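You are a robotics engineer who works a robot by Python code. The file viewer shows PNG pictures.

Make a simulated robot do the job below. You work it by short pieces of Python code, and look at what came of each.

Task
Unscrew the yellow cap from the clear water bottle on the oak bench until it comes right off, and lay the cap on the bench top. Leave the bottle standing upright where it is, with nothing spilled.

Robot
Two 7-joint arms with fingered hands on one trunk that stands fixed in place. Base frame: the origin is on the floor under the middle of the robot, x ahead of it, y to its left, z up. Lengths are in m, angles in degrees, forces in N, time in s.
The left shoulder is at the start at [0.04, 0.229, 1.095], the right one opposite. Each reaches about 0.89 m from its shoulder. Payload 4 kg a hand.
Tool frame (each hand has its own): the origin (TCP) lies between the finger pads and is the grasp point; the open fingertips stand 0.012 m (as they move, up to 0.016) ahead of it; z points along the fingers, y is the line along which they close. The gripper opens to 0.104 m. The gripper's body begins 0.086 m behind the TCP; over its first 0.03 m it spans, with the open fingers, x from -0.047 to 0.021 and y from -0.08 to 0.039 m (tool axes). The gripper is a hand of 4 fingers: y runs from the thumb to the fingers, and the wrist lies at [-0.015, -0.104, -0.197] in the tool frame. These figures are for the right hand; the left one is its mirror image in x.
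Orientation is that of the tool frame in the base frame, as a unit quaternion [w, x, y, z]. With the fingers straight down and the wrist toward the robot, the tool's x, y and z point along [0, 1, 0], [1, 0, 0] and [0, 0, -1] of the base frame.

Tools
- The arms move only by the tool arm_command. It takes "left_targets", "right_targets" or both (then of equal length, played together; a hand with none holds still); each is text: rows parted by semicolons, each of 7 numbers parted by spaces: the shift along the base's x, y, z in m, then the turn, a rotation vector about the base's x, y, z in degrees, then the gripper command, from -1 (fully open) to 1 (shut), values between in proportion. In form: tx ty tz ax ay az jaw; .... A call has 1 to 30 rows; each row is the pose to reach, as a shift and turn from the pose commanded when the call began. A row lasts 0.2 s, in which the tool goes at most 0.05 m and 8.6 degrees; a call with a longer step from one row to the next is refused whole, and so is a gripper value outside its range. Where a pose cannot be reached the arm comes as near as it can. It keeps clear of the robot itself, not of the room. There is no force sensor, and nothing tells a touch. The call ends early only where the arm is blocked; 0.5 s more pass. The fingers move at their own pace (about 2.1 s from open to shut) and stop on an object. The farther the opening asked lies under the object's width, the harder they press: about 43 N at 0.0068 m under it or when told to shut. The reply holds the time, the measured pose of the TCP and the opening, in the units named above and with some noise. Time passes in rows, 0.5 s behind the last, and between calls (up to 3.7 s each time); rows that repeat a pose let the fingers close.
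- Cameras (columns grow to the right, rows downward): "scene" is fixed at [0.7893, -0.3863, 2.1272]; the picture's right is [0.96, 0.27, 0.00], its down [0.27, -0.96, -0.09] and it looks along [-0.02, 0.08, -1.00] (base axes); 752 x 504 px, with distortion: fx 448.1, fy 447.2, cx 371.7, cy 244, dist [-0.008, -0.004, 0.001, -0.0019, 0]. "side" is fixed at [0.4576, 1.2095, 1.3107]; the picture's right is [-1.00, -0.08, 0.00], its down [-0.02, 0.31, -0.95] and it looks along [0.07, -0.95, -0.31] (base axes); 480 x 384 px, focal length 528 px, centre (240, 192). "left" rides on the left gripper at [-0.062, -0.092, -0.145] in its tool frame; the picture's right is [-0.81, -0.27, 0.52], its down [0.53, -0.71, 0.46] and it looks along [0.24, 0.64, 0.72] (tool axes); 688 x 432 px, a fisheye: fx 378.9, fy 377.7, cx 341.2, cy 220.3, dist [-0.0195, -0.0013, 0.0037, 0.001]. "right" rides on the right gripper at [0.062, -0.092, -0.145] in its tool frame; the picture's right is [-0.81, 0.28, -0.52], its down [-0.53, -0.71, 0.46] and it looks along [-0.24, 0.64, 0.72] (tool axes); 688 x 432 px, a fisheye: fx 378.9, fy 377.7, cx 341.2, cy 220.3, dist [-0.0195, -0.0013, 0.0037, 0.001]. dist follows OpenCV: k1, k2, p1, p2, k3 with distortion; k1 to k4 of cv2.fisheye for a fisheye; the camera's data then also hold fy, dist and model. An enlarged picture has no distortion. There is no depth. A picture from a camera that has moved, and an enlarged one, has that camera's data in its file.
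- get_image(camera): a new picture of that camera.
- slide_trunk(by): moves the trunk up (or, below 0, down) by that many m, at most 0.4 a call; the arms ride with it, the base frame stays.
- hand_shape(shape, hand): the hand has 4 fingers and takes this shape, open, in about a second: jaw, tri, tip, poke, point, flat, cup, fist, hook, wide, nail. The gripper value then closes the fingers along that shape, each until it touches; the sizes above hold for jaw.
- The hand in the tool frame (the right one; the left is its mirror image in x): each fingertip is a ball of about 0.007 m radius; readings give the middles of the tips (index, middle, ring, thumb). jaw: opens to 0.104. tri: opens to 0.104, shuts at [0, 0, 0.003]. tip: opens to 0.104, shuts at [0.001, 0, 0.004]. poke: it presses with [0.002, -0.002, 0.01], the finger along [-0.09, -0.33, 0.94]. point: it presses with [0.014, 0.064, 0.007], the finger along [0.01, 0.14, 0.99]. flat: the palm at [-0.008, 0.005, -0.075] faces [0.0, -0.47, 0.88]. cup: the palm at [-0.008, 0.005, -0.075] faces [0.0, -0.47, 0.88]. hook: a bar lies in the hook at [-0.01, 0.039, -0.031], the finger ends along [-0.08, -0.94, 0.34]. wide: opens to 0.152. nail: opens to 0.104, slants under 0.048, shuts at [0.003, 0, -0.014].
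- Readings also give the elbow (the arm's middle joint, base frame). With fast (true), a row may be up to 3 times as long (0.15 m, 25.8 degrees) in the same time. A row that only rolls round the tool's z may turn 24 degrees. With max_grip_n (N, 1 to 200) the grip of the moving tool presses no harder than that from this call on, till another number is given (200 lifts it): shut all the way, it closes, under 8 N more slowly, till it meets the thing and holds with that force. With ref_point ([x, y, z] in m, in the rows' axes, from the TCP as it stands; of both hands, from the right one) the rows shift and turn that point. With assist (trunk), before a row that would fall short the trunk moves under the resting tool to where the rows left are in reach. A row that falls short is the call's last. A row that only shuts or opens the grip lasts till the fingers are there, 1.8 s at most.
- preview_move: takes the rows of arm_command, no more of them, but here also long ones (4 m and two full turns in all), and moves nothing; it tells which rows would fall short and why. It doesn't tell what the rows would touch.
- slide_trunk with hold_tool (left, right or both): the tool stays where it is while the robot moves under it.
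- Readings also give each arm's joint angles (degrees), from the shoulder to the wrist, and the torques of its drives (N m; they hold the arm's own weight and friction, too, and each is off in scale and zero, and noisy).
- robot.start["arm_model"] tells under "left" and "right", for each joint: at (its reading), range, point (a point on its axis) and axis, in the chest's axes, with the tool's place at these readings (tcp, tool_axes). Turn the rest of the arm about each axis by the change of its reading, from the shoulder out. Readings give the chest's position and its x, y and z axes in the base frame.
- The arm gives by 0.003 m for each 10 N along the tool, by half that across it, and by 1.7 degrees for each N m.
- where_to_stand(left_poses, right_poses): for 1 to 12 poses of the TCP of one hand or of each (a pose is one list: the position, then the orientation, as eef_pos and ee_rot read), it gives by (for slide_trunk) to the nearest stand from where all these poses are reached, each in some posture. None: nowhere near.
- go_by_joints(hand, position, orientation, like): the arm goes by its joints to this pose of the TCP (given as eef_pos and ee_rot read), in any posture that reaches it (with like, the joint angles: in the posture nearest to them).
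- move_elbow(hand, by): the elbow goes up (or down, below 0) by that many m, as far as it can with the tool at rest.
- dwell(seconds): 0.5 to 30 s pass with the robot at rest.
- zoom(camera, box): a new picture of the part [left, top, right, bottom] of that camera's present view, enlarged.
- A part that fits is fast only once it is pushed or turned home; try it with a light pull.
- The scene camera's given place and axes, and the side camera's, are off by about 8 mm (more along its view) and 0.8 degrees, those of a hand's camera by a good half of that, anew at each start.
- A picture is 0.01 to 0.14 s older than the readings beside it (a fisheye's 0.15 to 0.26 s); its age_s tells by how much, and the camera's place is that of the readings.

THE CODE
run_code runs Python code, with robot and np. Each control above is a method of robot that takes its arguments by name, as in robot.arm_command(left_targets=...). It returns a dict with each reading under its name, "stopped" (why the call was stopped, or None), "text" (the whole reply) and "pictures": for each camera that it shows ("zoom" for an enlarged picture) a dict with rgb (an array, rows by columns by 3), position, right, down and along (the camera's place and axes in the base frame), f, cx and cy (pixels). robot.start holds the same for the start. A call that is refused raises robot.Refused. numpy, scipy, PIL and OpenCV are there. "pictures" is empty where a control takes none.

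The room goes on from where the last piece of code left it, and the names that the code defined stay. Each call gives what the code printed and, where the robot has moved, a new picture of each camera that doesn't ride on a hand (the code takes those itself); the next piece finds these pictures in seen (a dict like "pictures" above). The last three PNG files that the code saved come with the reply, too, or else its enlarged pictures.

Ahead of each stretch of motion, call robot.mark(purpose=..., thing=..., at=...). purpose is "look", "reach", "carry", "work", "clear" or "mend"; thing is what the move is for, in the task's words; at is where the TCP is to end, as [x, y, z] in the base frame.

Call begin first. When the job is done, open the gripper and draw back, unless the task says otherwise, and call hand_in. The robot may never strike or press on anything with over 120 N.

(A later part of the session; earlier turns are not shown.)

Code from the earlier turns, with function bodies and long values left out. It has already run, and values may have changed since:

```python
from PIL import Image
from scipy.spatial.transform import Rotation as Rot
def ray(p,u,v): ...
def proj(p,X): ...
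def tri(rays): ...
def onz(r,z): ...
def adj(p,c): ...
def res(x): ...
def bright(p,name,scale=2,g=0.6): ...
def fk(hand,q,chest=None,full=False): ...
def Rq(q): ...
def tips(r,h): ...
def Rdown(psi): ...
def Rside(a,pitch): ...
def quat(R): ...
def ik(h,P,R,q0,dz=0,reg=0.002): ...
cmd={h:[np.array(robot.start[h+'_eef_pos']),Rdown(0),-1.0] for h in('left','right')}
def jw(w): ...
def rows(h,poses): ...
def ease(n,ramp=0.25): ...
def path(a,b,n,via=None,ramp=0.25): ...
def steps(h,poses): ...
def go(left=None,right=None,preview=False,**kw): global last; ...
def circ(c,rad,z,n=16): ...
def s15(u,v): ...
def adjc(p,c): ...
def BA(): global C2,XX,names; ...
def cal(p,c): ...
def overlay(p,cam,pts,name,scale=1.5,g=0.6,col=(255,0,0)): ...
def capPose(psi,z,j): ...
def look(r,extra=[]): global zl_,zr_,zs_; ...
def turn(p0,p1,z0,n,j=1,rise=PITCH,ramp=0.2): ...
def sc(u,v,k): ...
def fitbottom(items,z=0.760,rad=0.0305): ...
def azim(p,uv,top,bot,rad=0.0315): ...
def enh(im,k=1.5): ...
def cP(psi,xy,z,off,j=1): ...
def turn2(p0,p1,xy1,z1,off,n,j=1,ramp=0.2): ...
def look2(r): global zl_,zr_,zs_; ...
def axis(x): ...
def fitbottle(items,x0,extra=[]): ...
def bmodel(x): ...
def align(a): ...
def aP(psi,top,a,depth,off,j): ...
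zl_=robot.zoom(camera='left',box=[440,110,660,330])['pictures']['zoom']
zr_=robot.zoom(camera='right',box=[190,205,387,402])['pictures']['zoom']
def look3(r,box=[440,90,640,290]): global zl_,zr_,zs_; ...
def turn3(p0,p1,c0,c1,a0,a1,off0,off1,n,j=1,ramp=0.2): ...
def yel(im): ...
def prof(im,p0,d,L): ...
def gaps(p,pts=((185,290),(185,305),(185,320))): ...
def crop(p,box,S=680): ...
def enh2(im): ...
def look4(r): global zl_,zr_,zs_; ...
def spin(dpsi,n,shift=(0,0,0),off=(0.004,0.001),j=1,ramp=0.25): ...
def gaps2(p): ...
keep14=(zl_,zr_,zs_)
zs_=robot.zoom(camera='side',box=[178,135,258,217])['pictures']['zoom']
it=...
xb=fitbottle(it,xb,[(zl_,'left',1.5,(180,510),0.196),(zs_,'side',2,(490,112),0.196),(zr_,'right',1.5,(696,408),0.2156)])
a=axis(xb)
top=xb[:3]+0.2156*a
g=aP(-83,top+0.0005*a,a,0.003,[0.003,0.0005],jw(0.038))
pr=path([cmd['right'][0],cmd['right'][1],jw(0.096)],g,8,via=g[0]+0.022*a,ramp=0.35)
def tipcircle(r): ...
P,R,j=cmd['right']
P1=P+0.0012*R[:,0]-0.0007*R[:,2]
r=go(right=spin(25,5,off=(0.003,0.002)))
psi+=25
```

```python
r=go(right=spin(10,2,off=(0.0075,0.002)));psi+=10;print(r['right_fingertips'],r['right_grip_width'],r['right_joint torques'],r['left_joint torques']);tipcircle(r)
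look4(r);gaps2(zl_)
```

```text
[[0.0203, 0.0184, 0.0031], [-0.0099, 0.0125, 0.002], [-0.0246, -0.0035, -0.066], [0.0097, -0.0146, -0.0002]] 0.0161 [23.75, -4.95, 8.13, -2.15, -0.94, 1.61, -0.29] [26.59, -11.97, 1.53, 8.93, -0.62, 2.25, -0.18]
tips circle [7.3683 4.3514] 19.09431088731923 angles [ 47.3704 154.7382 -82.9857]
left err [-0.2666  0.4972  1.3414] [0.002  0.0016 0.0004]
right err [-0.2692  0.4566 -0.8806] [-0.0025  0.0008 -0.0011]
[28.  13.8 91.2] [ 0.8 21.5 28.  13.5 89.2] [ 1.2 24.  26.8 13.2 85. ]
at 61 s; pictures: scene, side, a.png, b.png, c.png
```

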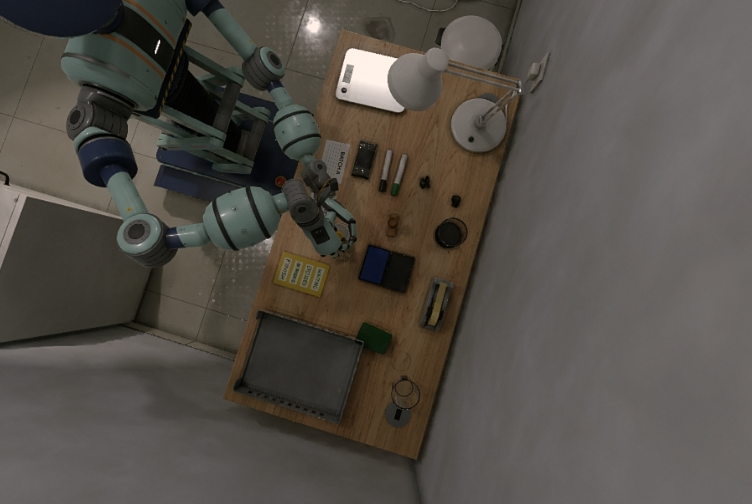

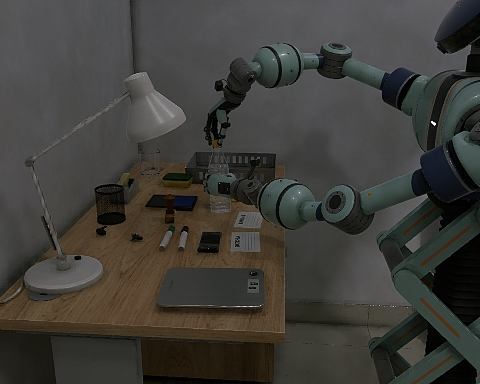

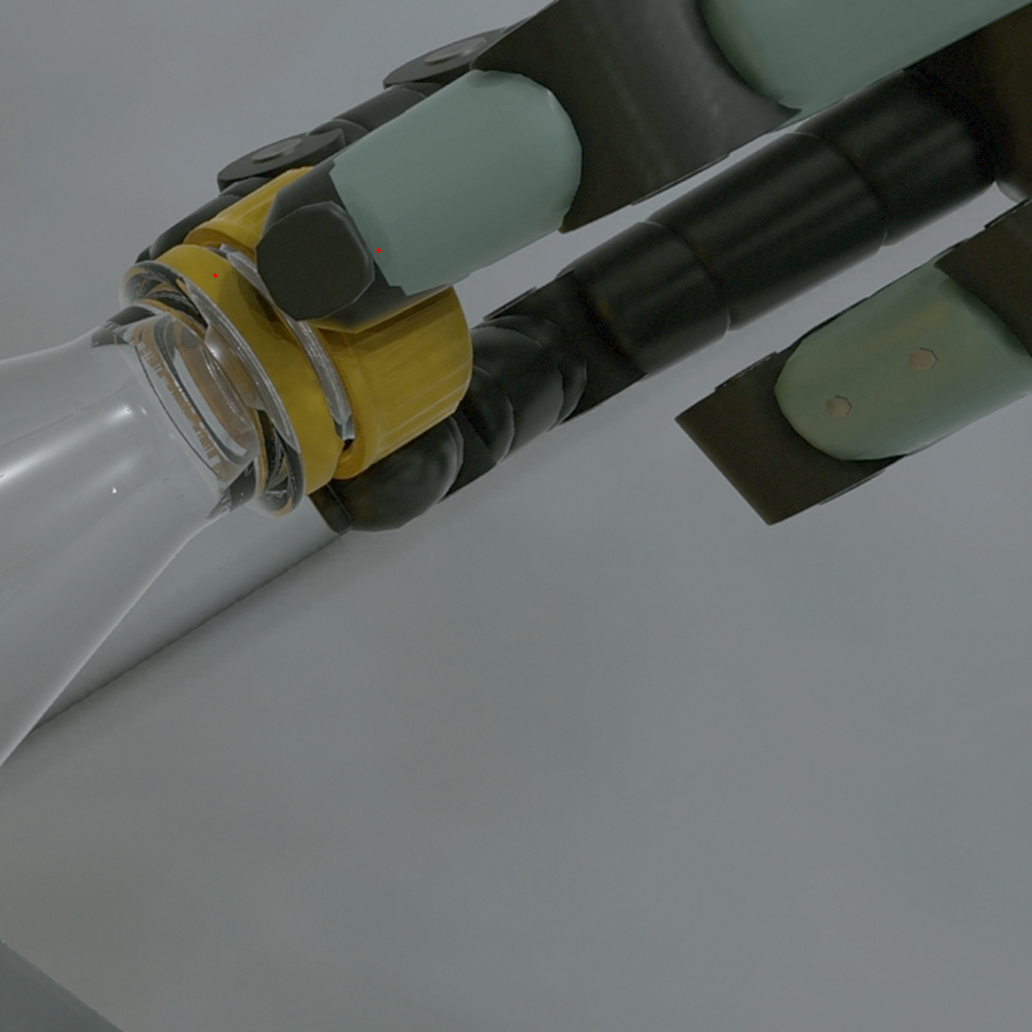

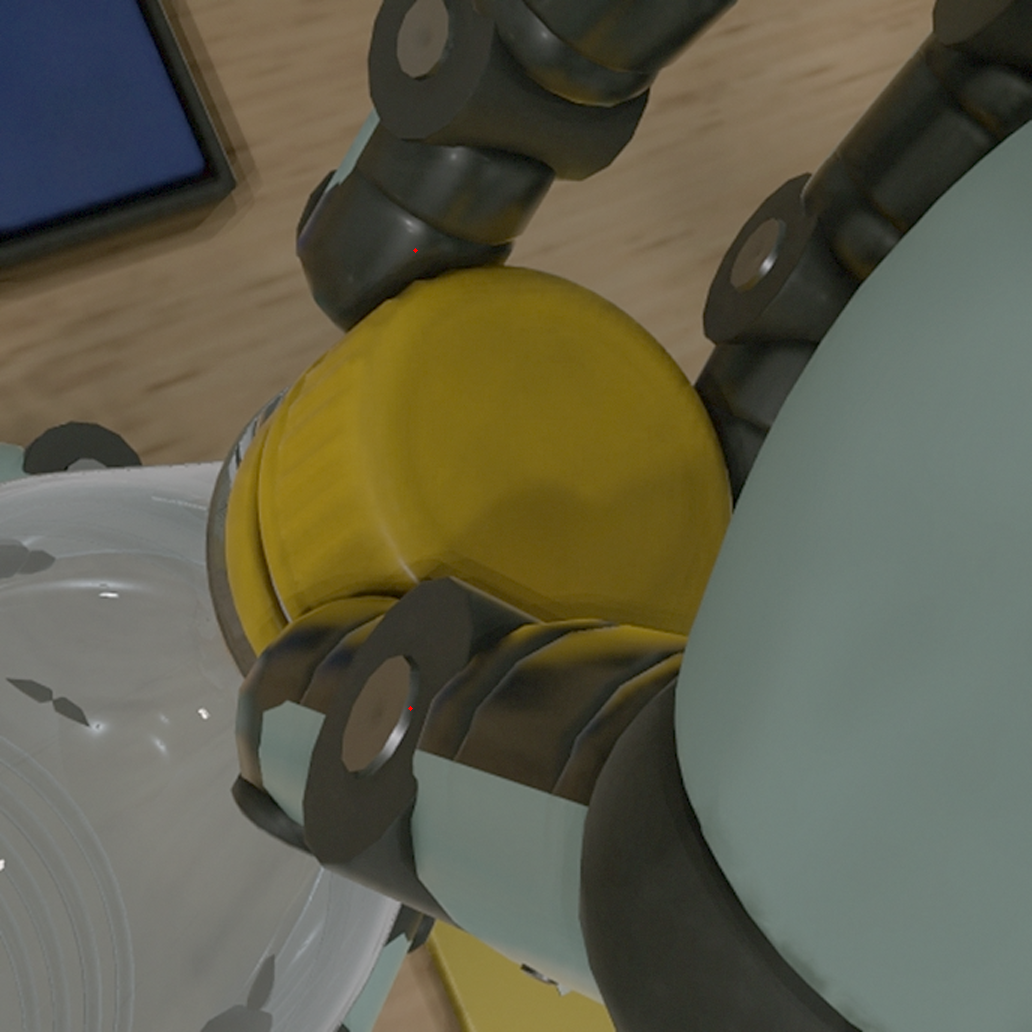

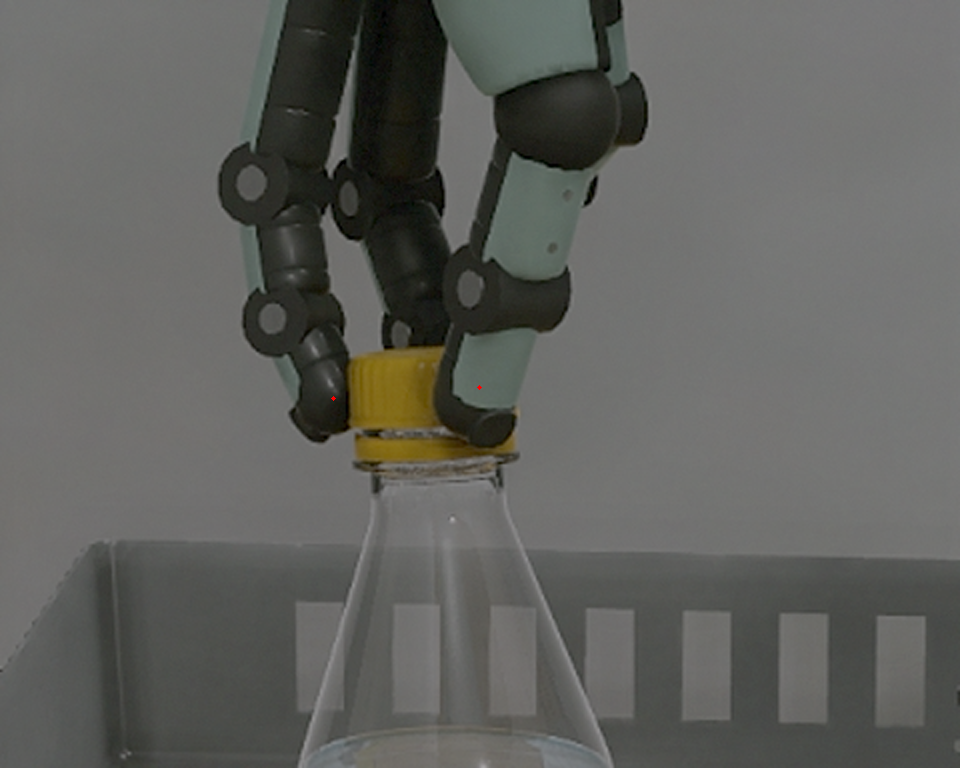

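```python
keep17=(zl_,zr_,zs_)
r=go(right=spin(10,2,off=(0.0075,0.004)));psi+=10;print(r['right_fingertips'],r['right_grip_width'],r['right_joint torques'],r['left_joint torques']);tipcircle(r)
look4(r);gaps2(zl_)
```

```text
[[0.0102, 0.0238, 0.0039], [-0.01, 0.0111, 0.0017], [-0.0246, -0.0035, -0.066], [0.0152, -0.0132, 0.001]] 0.0182 [23.94, -6.24, 8.88, -2.89, -0.87, 2.09, -0.04] [27.73, -12.38, 0.57, 7.25, -0.73, 2.32, -0.45]
tips circle [8.1274 4.6821] 19.229947506336977 angles [ 83.8125 160.5037 -68.4204]
left err [-0.6324  0.8585  0.7867] [-0.0003  0.001   0.0006]
right err [-0.3073  0.1558 -0.9595] [-0.002  -0.0006 -0.0007]
[28.5 12.5 91. ] [28.2 12.2 88.2] [26.8 12.8 83.5]
at 62 s; pictures: scene, side, a.png, b.png, c.png
```

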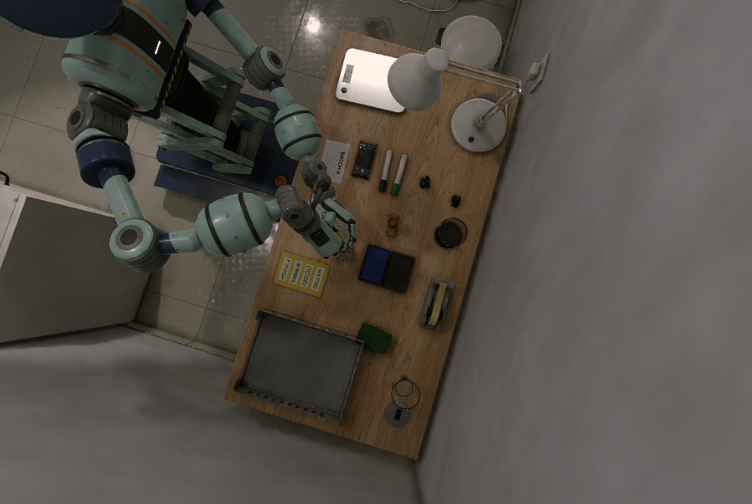

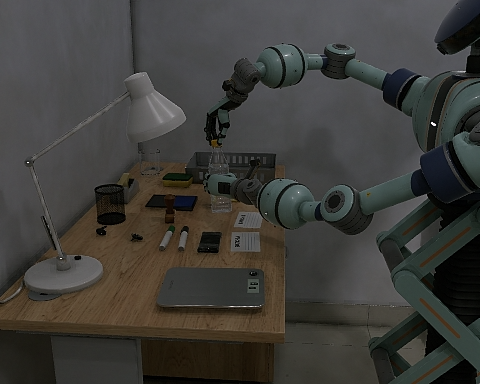

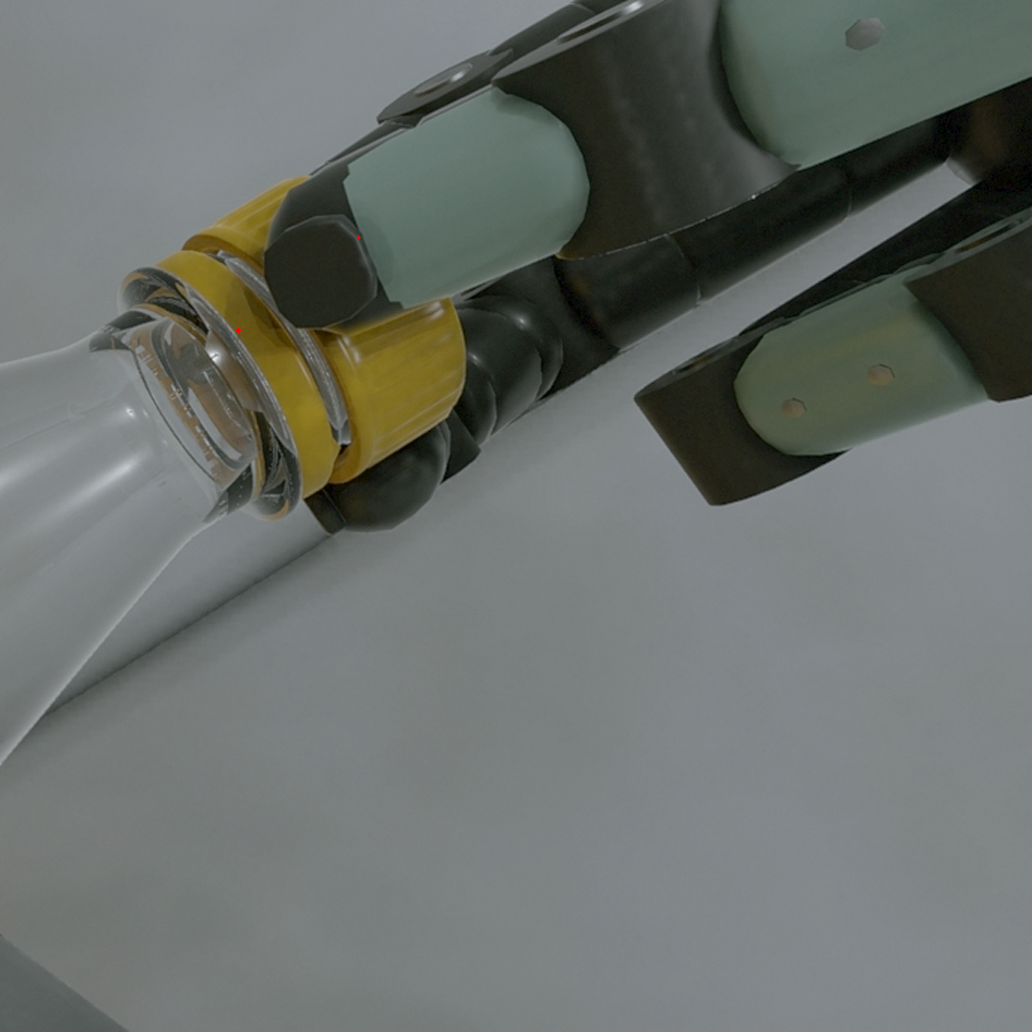

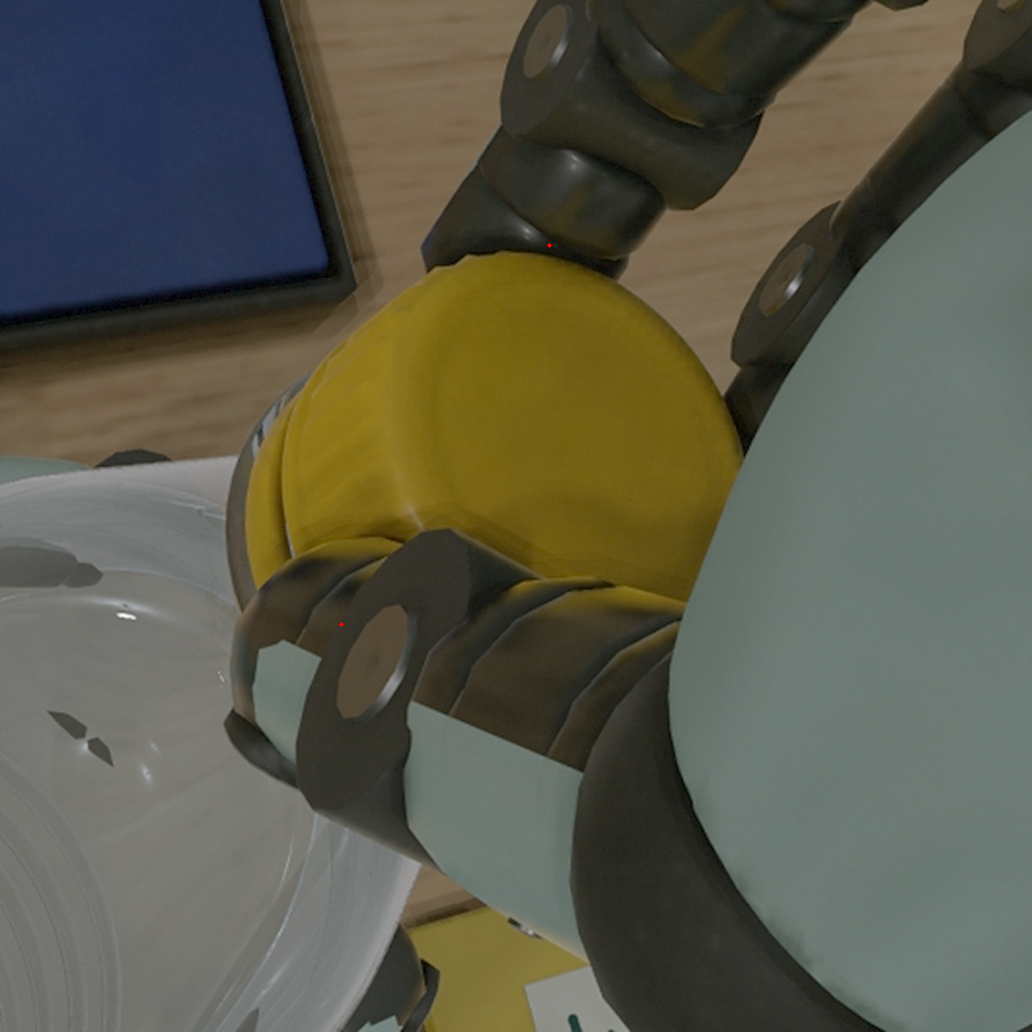

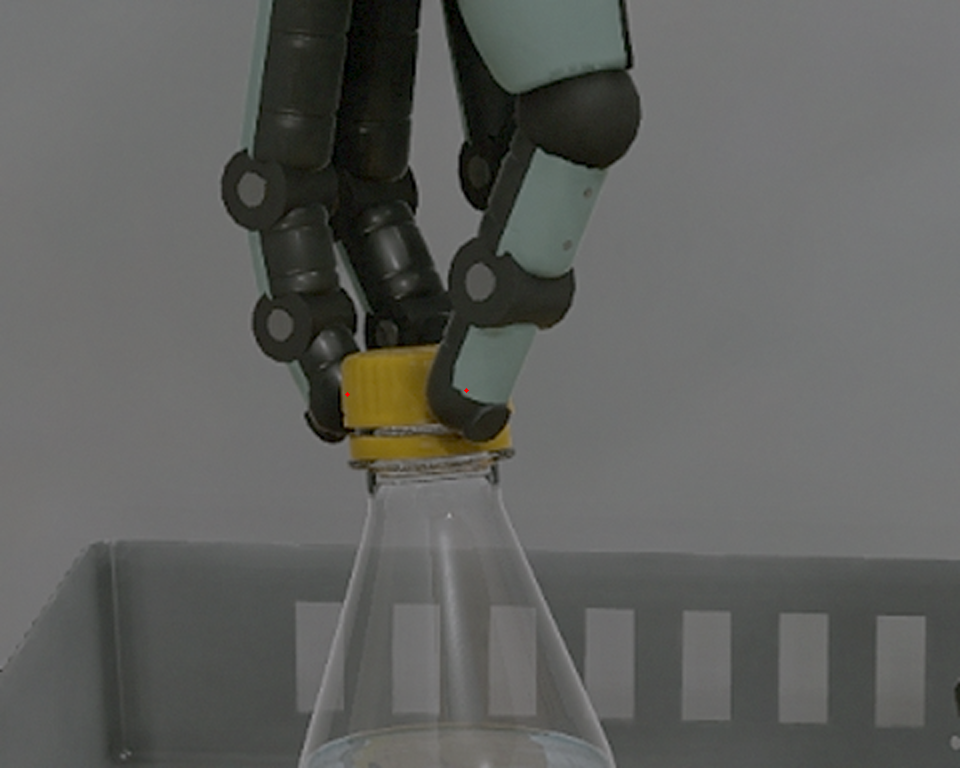

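```python
keep18=(zl_,zr_,zs_)
for i in range(4):
    r=robot.dwell(seconds=0.5)
    print(r['t'],np.round(np.array(r['right_fingertips'])[[0,1,3]].ravel()*1000,1),r['right_grip_width'],r['right_joint torques'][4:],r['left_joint torques'][4:],np.degrees((Rq(r['right_ee_rot'])*Rot.from_matrix(cmd['right'][1]).inv()).as_rotvec()),np.degrees((Rq(r['left_ee_rot'])*Rot.from_matrix(cmd['left'][1]).inv()).as_rotvec()))
look4(r)
```

```text
62.2 [  5.    2.4  -2.1  -6.8  14.2   2.9  -3.9  14.4 -11.3] 0.0116 [0.2, 1.44, 0.17] [-0.5, 0.84, -0.32] [-0.3486  0.2252 -0.4409] [-1.1692 -0.2857  0.3868]
62.8 [  6.7  -0.6  -0.7  -8.5  14.2   5.1  -1.7  19.6 -11.9] 0.0041 [0.3, 1.31, 0.2] [-0.45, 0.87, -0.24] [-0.3428  0.2161 -0.2882] [-1.3942 -0.5289  0.4865]
63.4 [  6.7  -0.6  -0.7  -8.5  14.2   5.1  -2.1  20.2 -11.7] 0.0036 [0.21, 1.4, 0.14] [-0.37, 0.64, -0.19] [-0.3428  0.2161 -0.2882] [-1.3827 -0.751   0.364 ]
63.9 [  6.3  -1.1  -0.3  -8.5  14.2   5.1  -2.1  20.2 -11.7] 0.0034 [0.25, 1.2, 0.22] [-0.43, 0.74, -0.16] [-0.5942  0.202  -0.0282] [-1.3827 -0.751   0.364 ]
left err [-1.3827 -0.751   0.364 ] [-0.      0.0041  0.0038]
right err [-0.5942  0.202  -0.0282] [-0.0018 -0.001  -0.0007]
at 64 s; pictures: scene, side, a.png, b.png, c.png
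```

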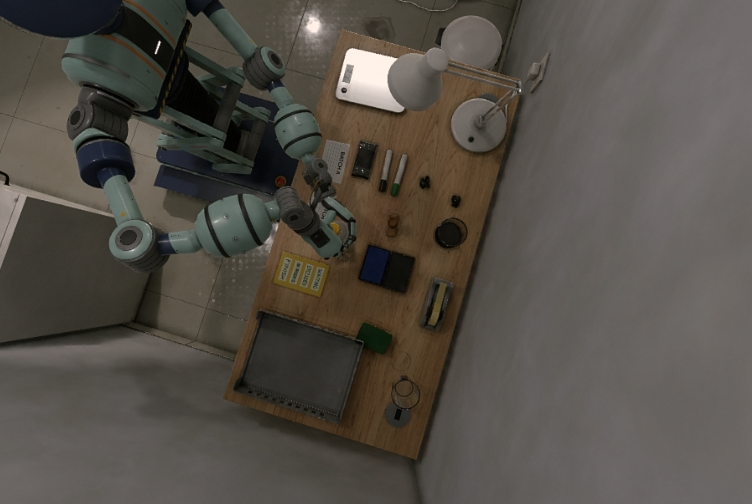

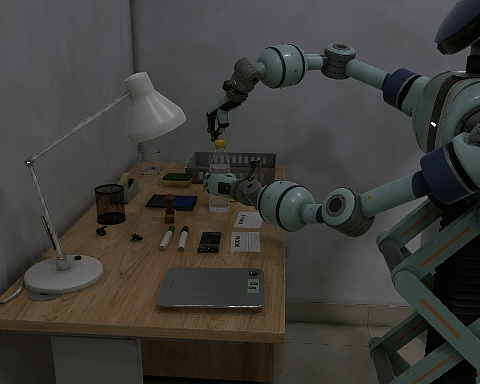

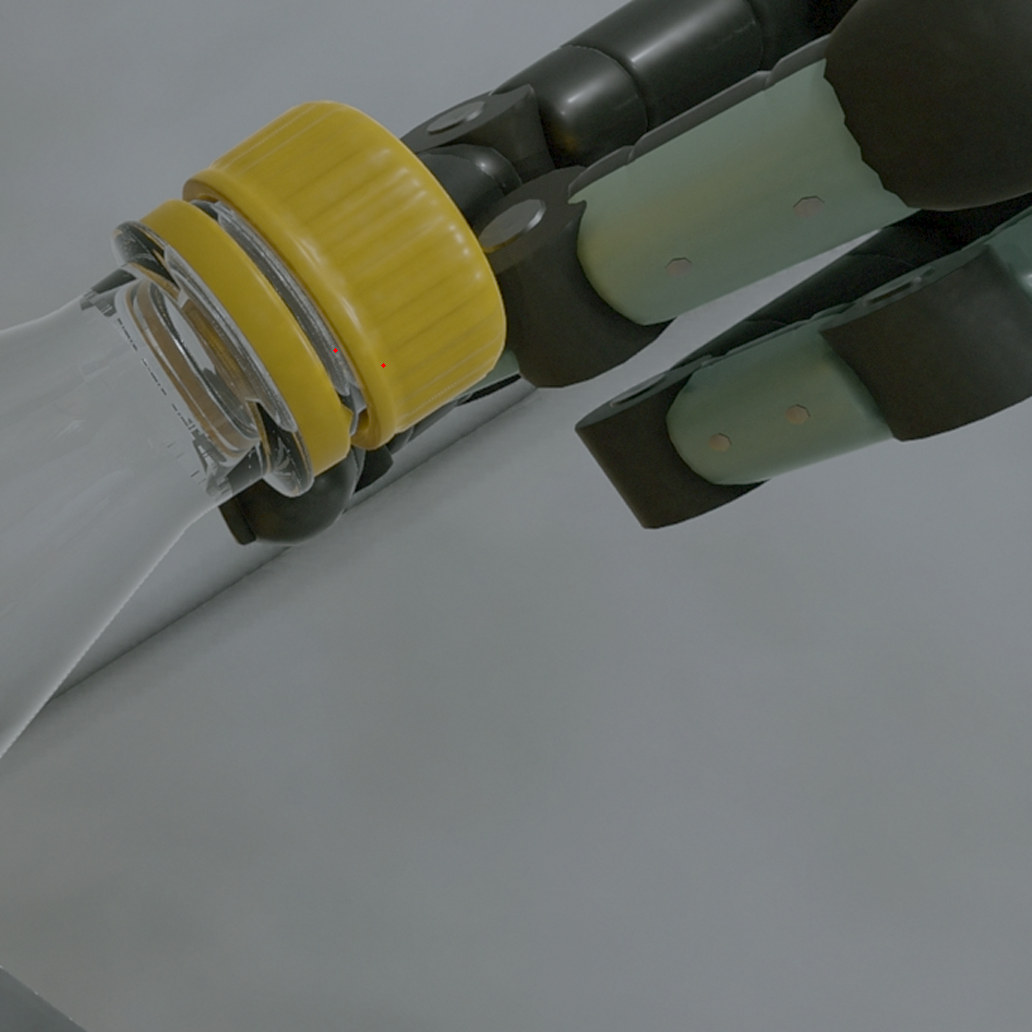

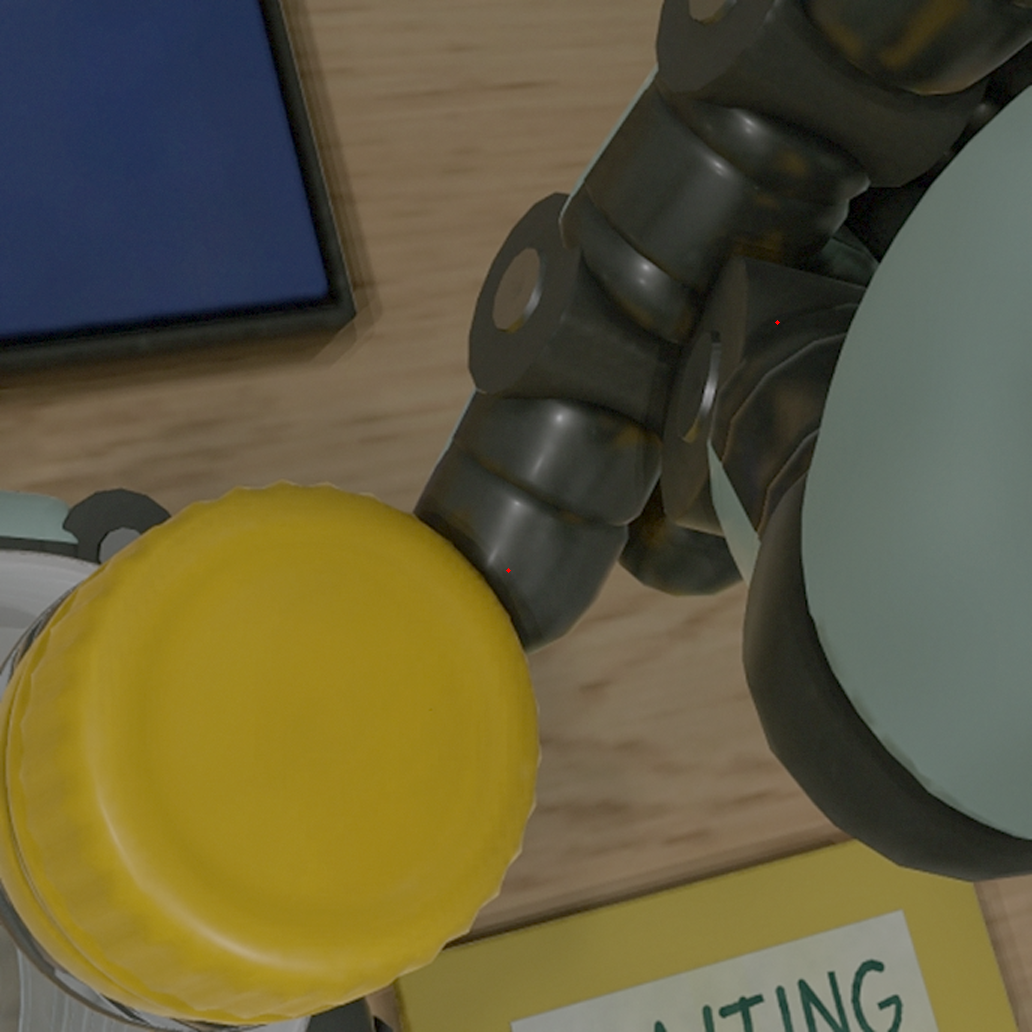

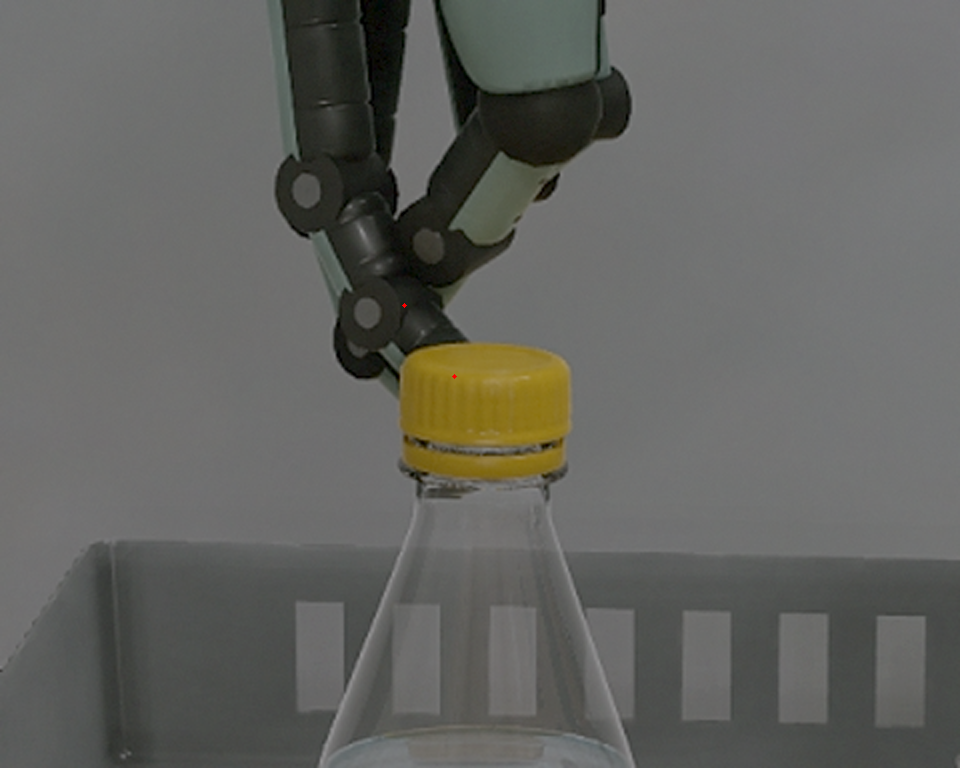

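```python
P,R,_=cmd['right']
hov=aP(-83,np.array([0.647,-0.305,0.967]),a,-0.021,[0.002,0.0],1)
up=[[P+0.008*a+0.002*R[:,1],R,1],[P+0.019*a+0.003*R[:,1],R,jw(0.01)]]
pr=up+path(up[-1],hov,7,via=up[-1][0]+0.004*a,ramp=0.15)
for i,p in enumerate(pr[2:]):p[2]=jw(min(0.048,0.01*(i+2)))
print(steps('right',pr))
robot.mark(purpose='mend',thing='yellow cap (grip it anew)',at=hov[0].tolist())
r=go(right=pr);print(r['text'])
look3(r,[440,60,660,280])
```

```text
[np.float64(0.011045361017187299), np.float64(7.56000000000001)]
t: 66.1
left_eef_pos: [0.6421, -0.3277, 0.8529]
left_ee_rot: [0.487, 0.503, 0.546, -0.46]
left_grip_width: 0.031
left_shape: jaw
left_fingertips: [[-0.0065, 0.0221, 0.0027], [0.0108, 0.0145, 0.001], [0.0275, 0.0166, -0.0026], [0.0004, -0.0185, 0.0008]]
left_joint angles: [51.8, -19.3, -57.5, 40.0, -21.4, -1.5, 141.6]
left_joint torques: [30.15, -10.51, 2.03, 7.04, -0.15, 1.28, -0.09]
left_elbow: [0.2992, 0.0913, 0.9117]
right_eef_pos: [0.6446, -0.3073, 0.9882]
right_ee_rot: [-0.066, 0.996, 0.062, -0.014]
right_grip_width: 0.0459
right_shape: tri
right_fingertips: [[0.0089, 0.0309, 0.004], [-0.007, 0.0317, 0.0038], [-0.0247, -0.0061, -0.0547], [0.0002, -0.0315, 0.0028]]
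right_joint angles: [114.3, 30.9, -114.8, 69.2, 87.0, -99.9, 114.3]
right_joint torques: [24.44, -3.11, 6.16, -2.53, -0.34, -0.45, 0.14]
right_elbow: [0.3273, -0.3844, 1.2126]
right joints allow a turn about the tool's z of: [40.0, -170.0]
trunk travel left (down, up): [-0.3, 0.207]
chest position: [0.0152, -0.0003, 1.0935]
chest axes: [[0.9999, 0.0, -0.0142], [0.0, 1.0, 0.0003], [0.0142, -0.0003, 0.9999]]
left err [-0.3742 -0.1318  0.157 ] [-0.0028  0.0015  0.0015]
right err [-0.0305  0.1687  0.1356] [-0.0023  0.0011  0.001 ]
at 66 s; pictures: scene, side, a.png, b.png, c.png
```

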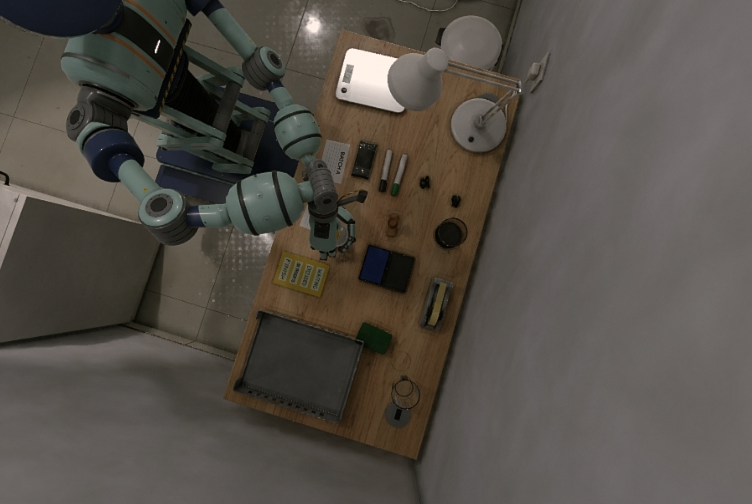

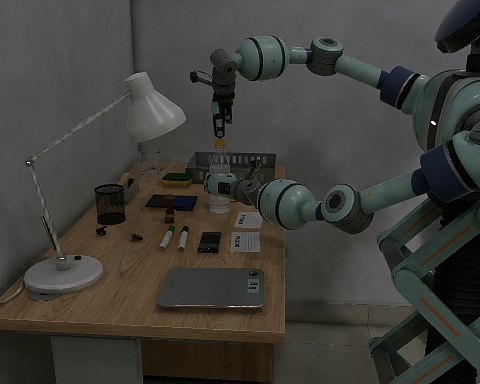

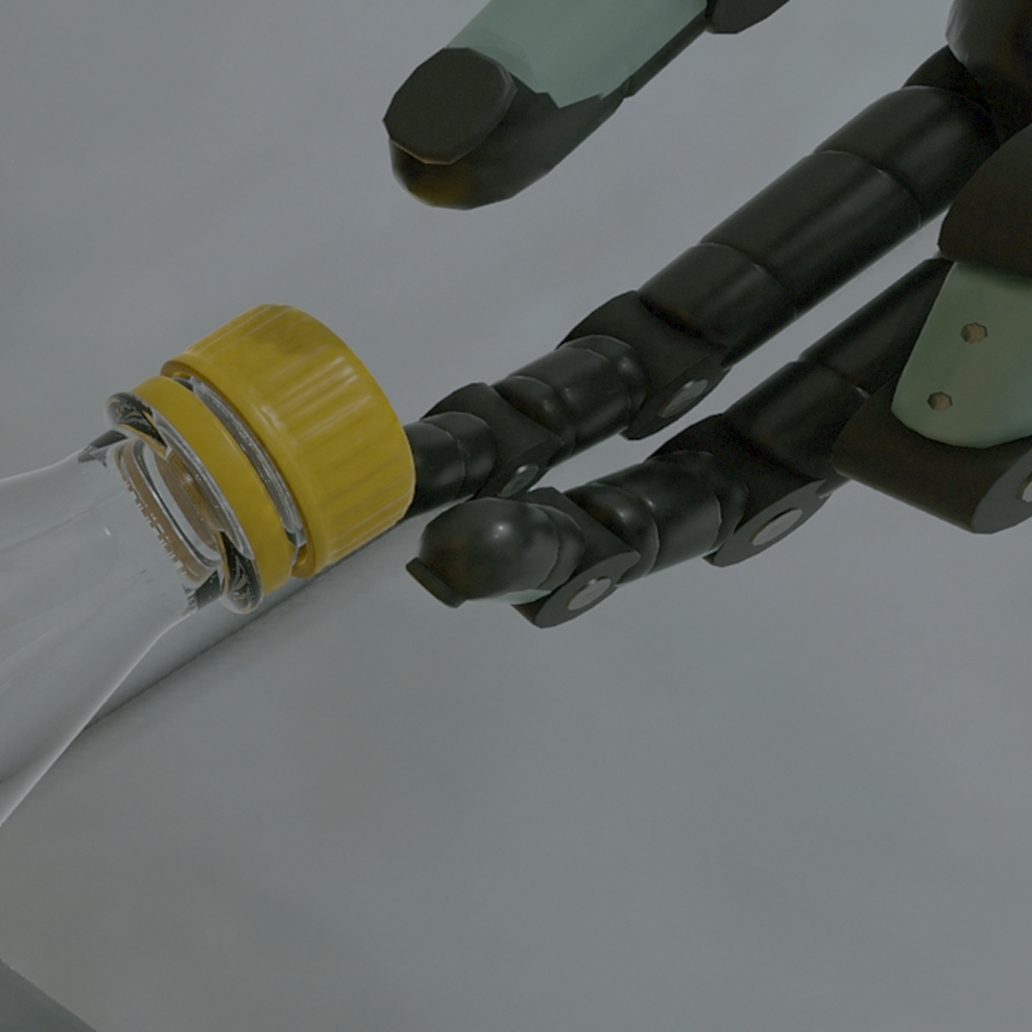

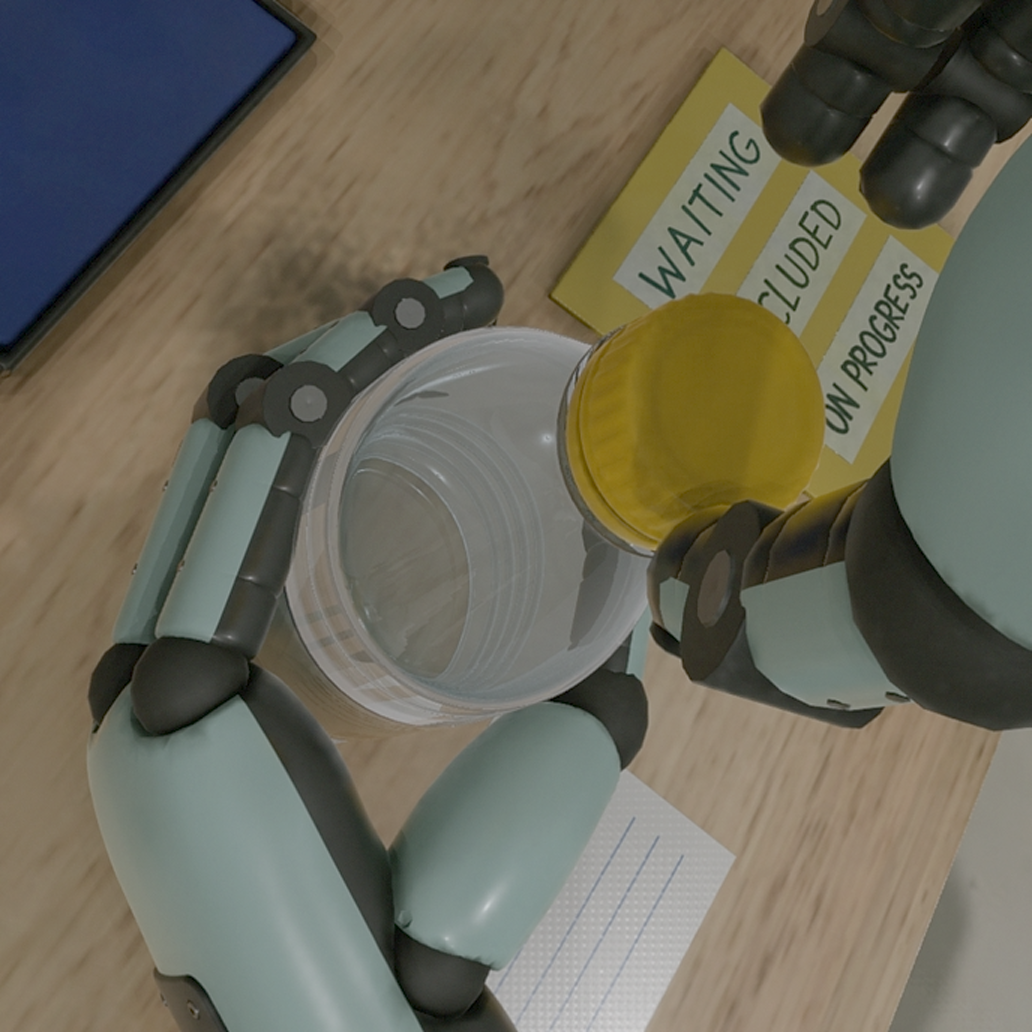

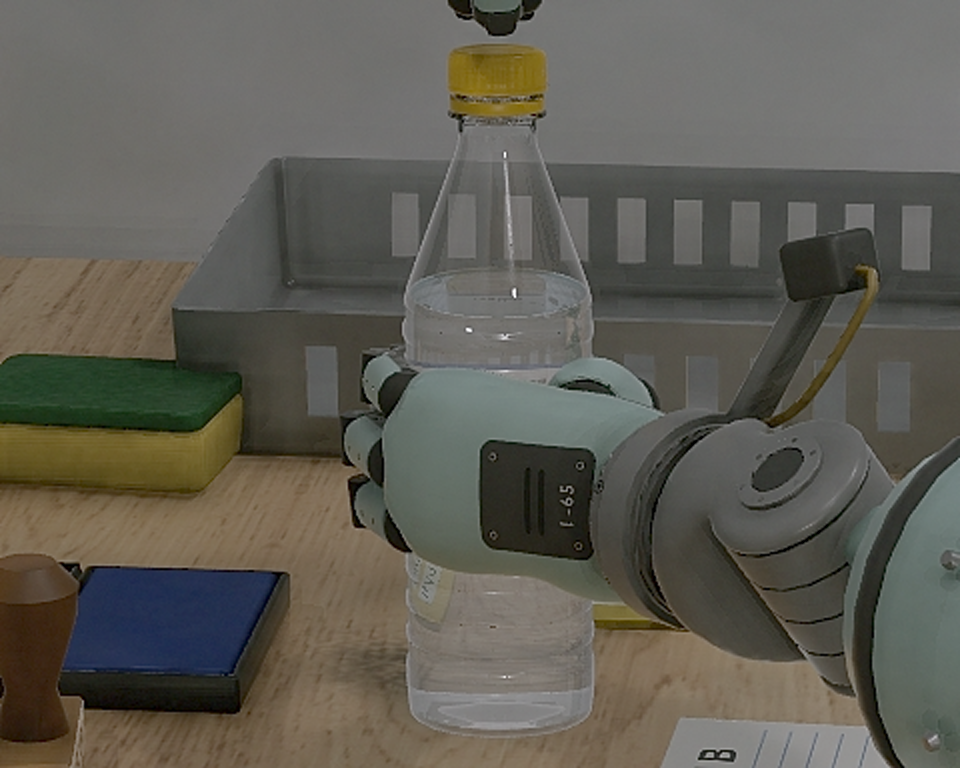

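```python
it=[(zl_,'left',1.5,[(20,475),(60,463),(120,686),(40,782),(220,325),(360,545)]),
(zs_,'side',2,[(408,690),(595,690),(406,610),(594,610),(403,325),(593,325),(435,200),(561,200),(502,737),(448,70),(547,70)]),
(zr_,'right',1.5,[(510,327),(380,377),(287,560),(450,722)])]
xb=fitbottle(it,xb,[(zl_,'left',1.5,(183,503),0.196),(zs_,'side',2,(497,115),0.196),(zr_,'right',1.5,(724,408),0.2156)])
a=axis(xb);top=xb[:3]+0.2156*a;print(top)
zc=robot.zoom(camera='left',box=[440,90,640,290])['pictures']['zoom']
ims=[crop(keep14[0],(127,105,357,345)),crop(zc,(125,100,355,340))]
top_=np.concatenate([enh2(ims[0]),enh2(ims[1])],1)
bot_=(255*(np.concatenate(ims,1)/255.)**0.6).astype(np.uint8)
Image.fromarray(np.concatenate([np.repeat(top_[...,None],3,2),bot_],0)).save('d.png')
gaps2(zc)
```

```text
foot [ 0.6421 -0.2772  0.7533] lean x,y [ 0.6515 -6.0614] cap mid [ 0.6444 -0.2992  0.9612] lowest 0.7505758897947613 res [ -2.4  -2.3  -1.1  -0.7   0.    0.6  -0.5  -1.1  -0.5  -1.7  -0.7  -1.6   0.1  -0.2  -0.3   0.2   0.3  -0.2  -0.1 -19.3  -0.1   0.1  -0.   -0.8
  -0.7  -0.2   0.3   3.   -0.6  -0.8]
[ 0.6445 -0.2999  0.9677]
[ 33.   13.8 105.5] [  5.5  18.8  32.8  13.5 102.5] [ 3.5 21.8 31.  14.  98.5]
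at 66 s; pictures: d.png
```

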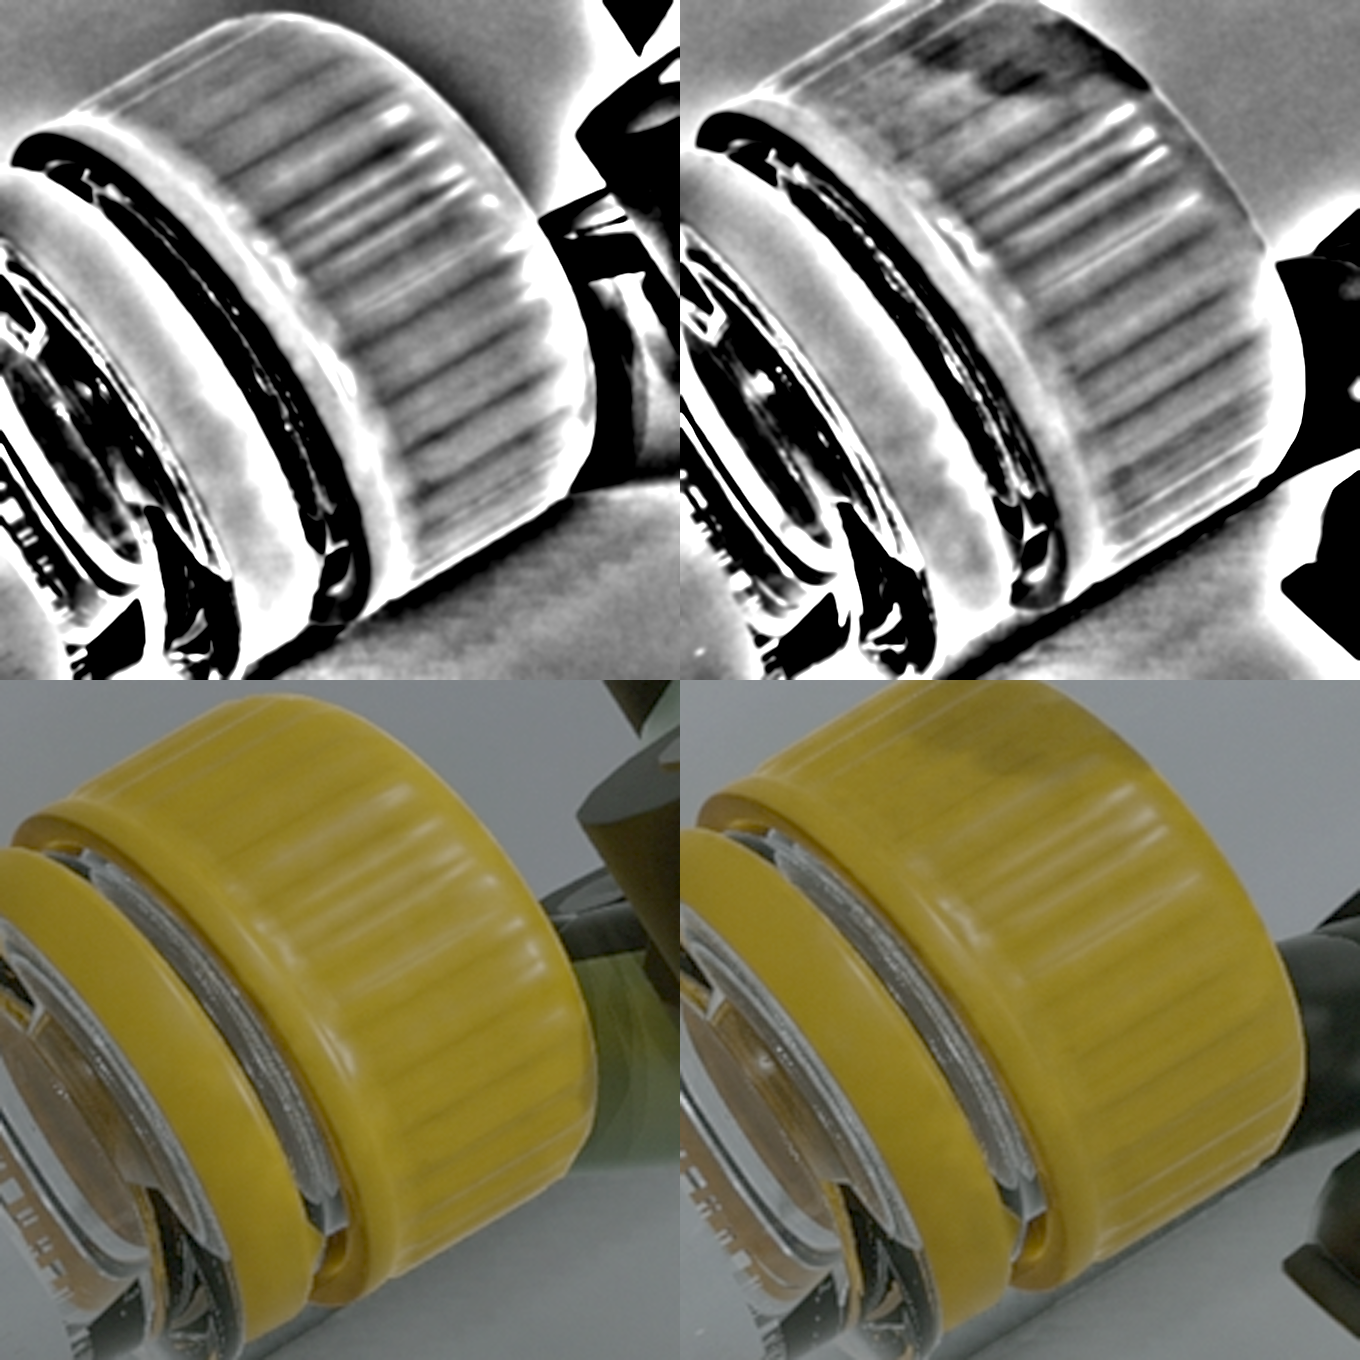

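```python
top=np.array([0.6455,-0.3008,0.9672])
g=aP(-83,top,a,0.0022,[0.0008,0.0005],jw(0.040))
pr=path(cmd['right'],g,5,via=g[0]+0.018*a,ramp=0.35)
for p in pr[:3]:p[2]=jw(0.048)
robot.mark(purpose='reach',thing='yellow cap',at=g[0].tolist())
r=go(right=pr);print(r['right_fingertips'],r['right_grip_width'])
look4(r)
```

```text
[[0.0091, 0.0277, 0.0048], [-0.0073, 0.0273, 0.0039], [-0.0247, -0.0061, -0.0547], [-0.0004, -0.0287, 0.0028]] 0.0398
left err [-0.3742 -0.1318  0.157 ] [-0.0031  0.0012  0.0015]
right err [0.0889 0.1737 0.2401] [-0.0015  0.0003  0.0009]
at 68 s; pictures: scene, side, a.png, b.png, c.png
```

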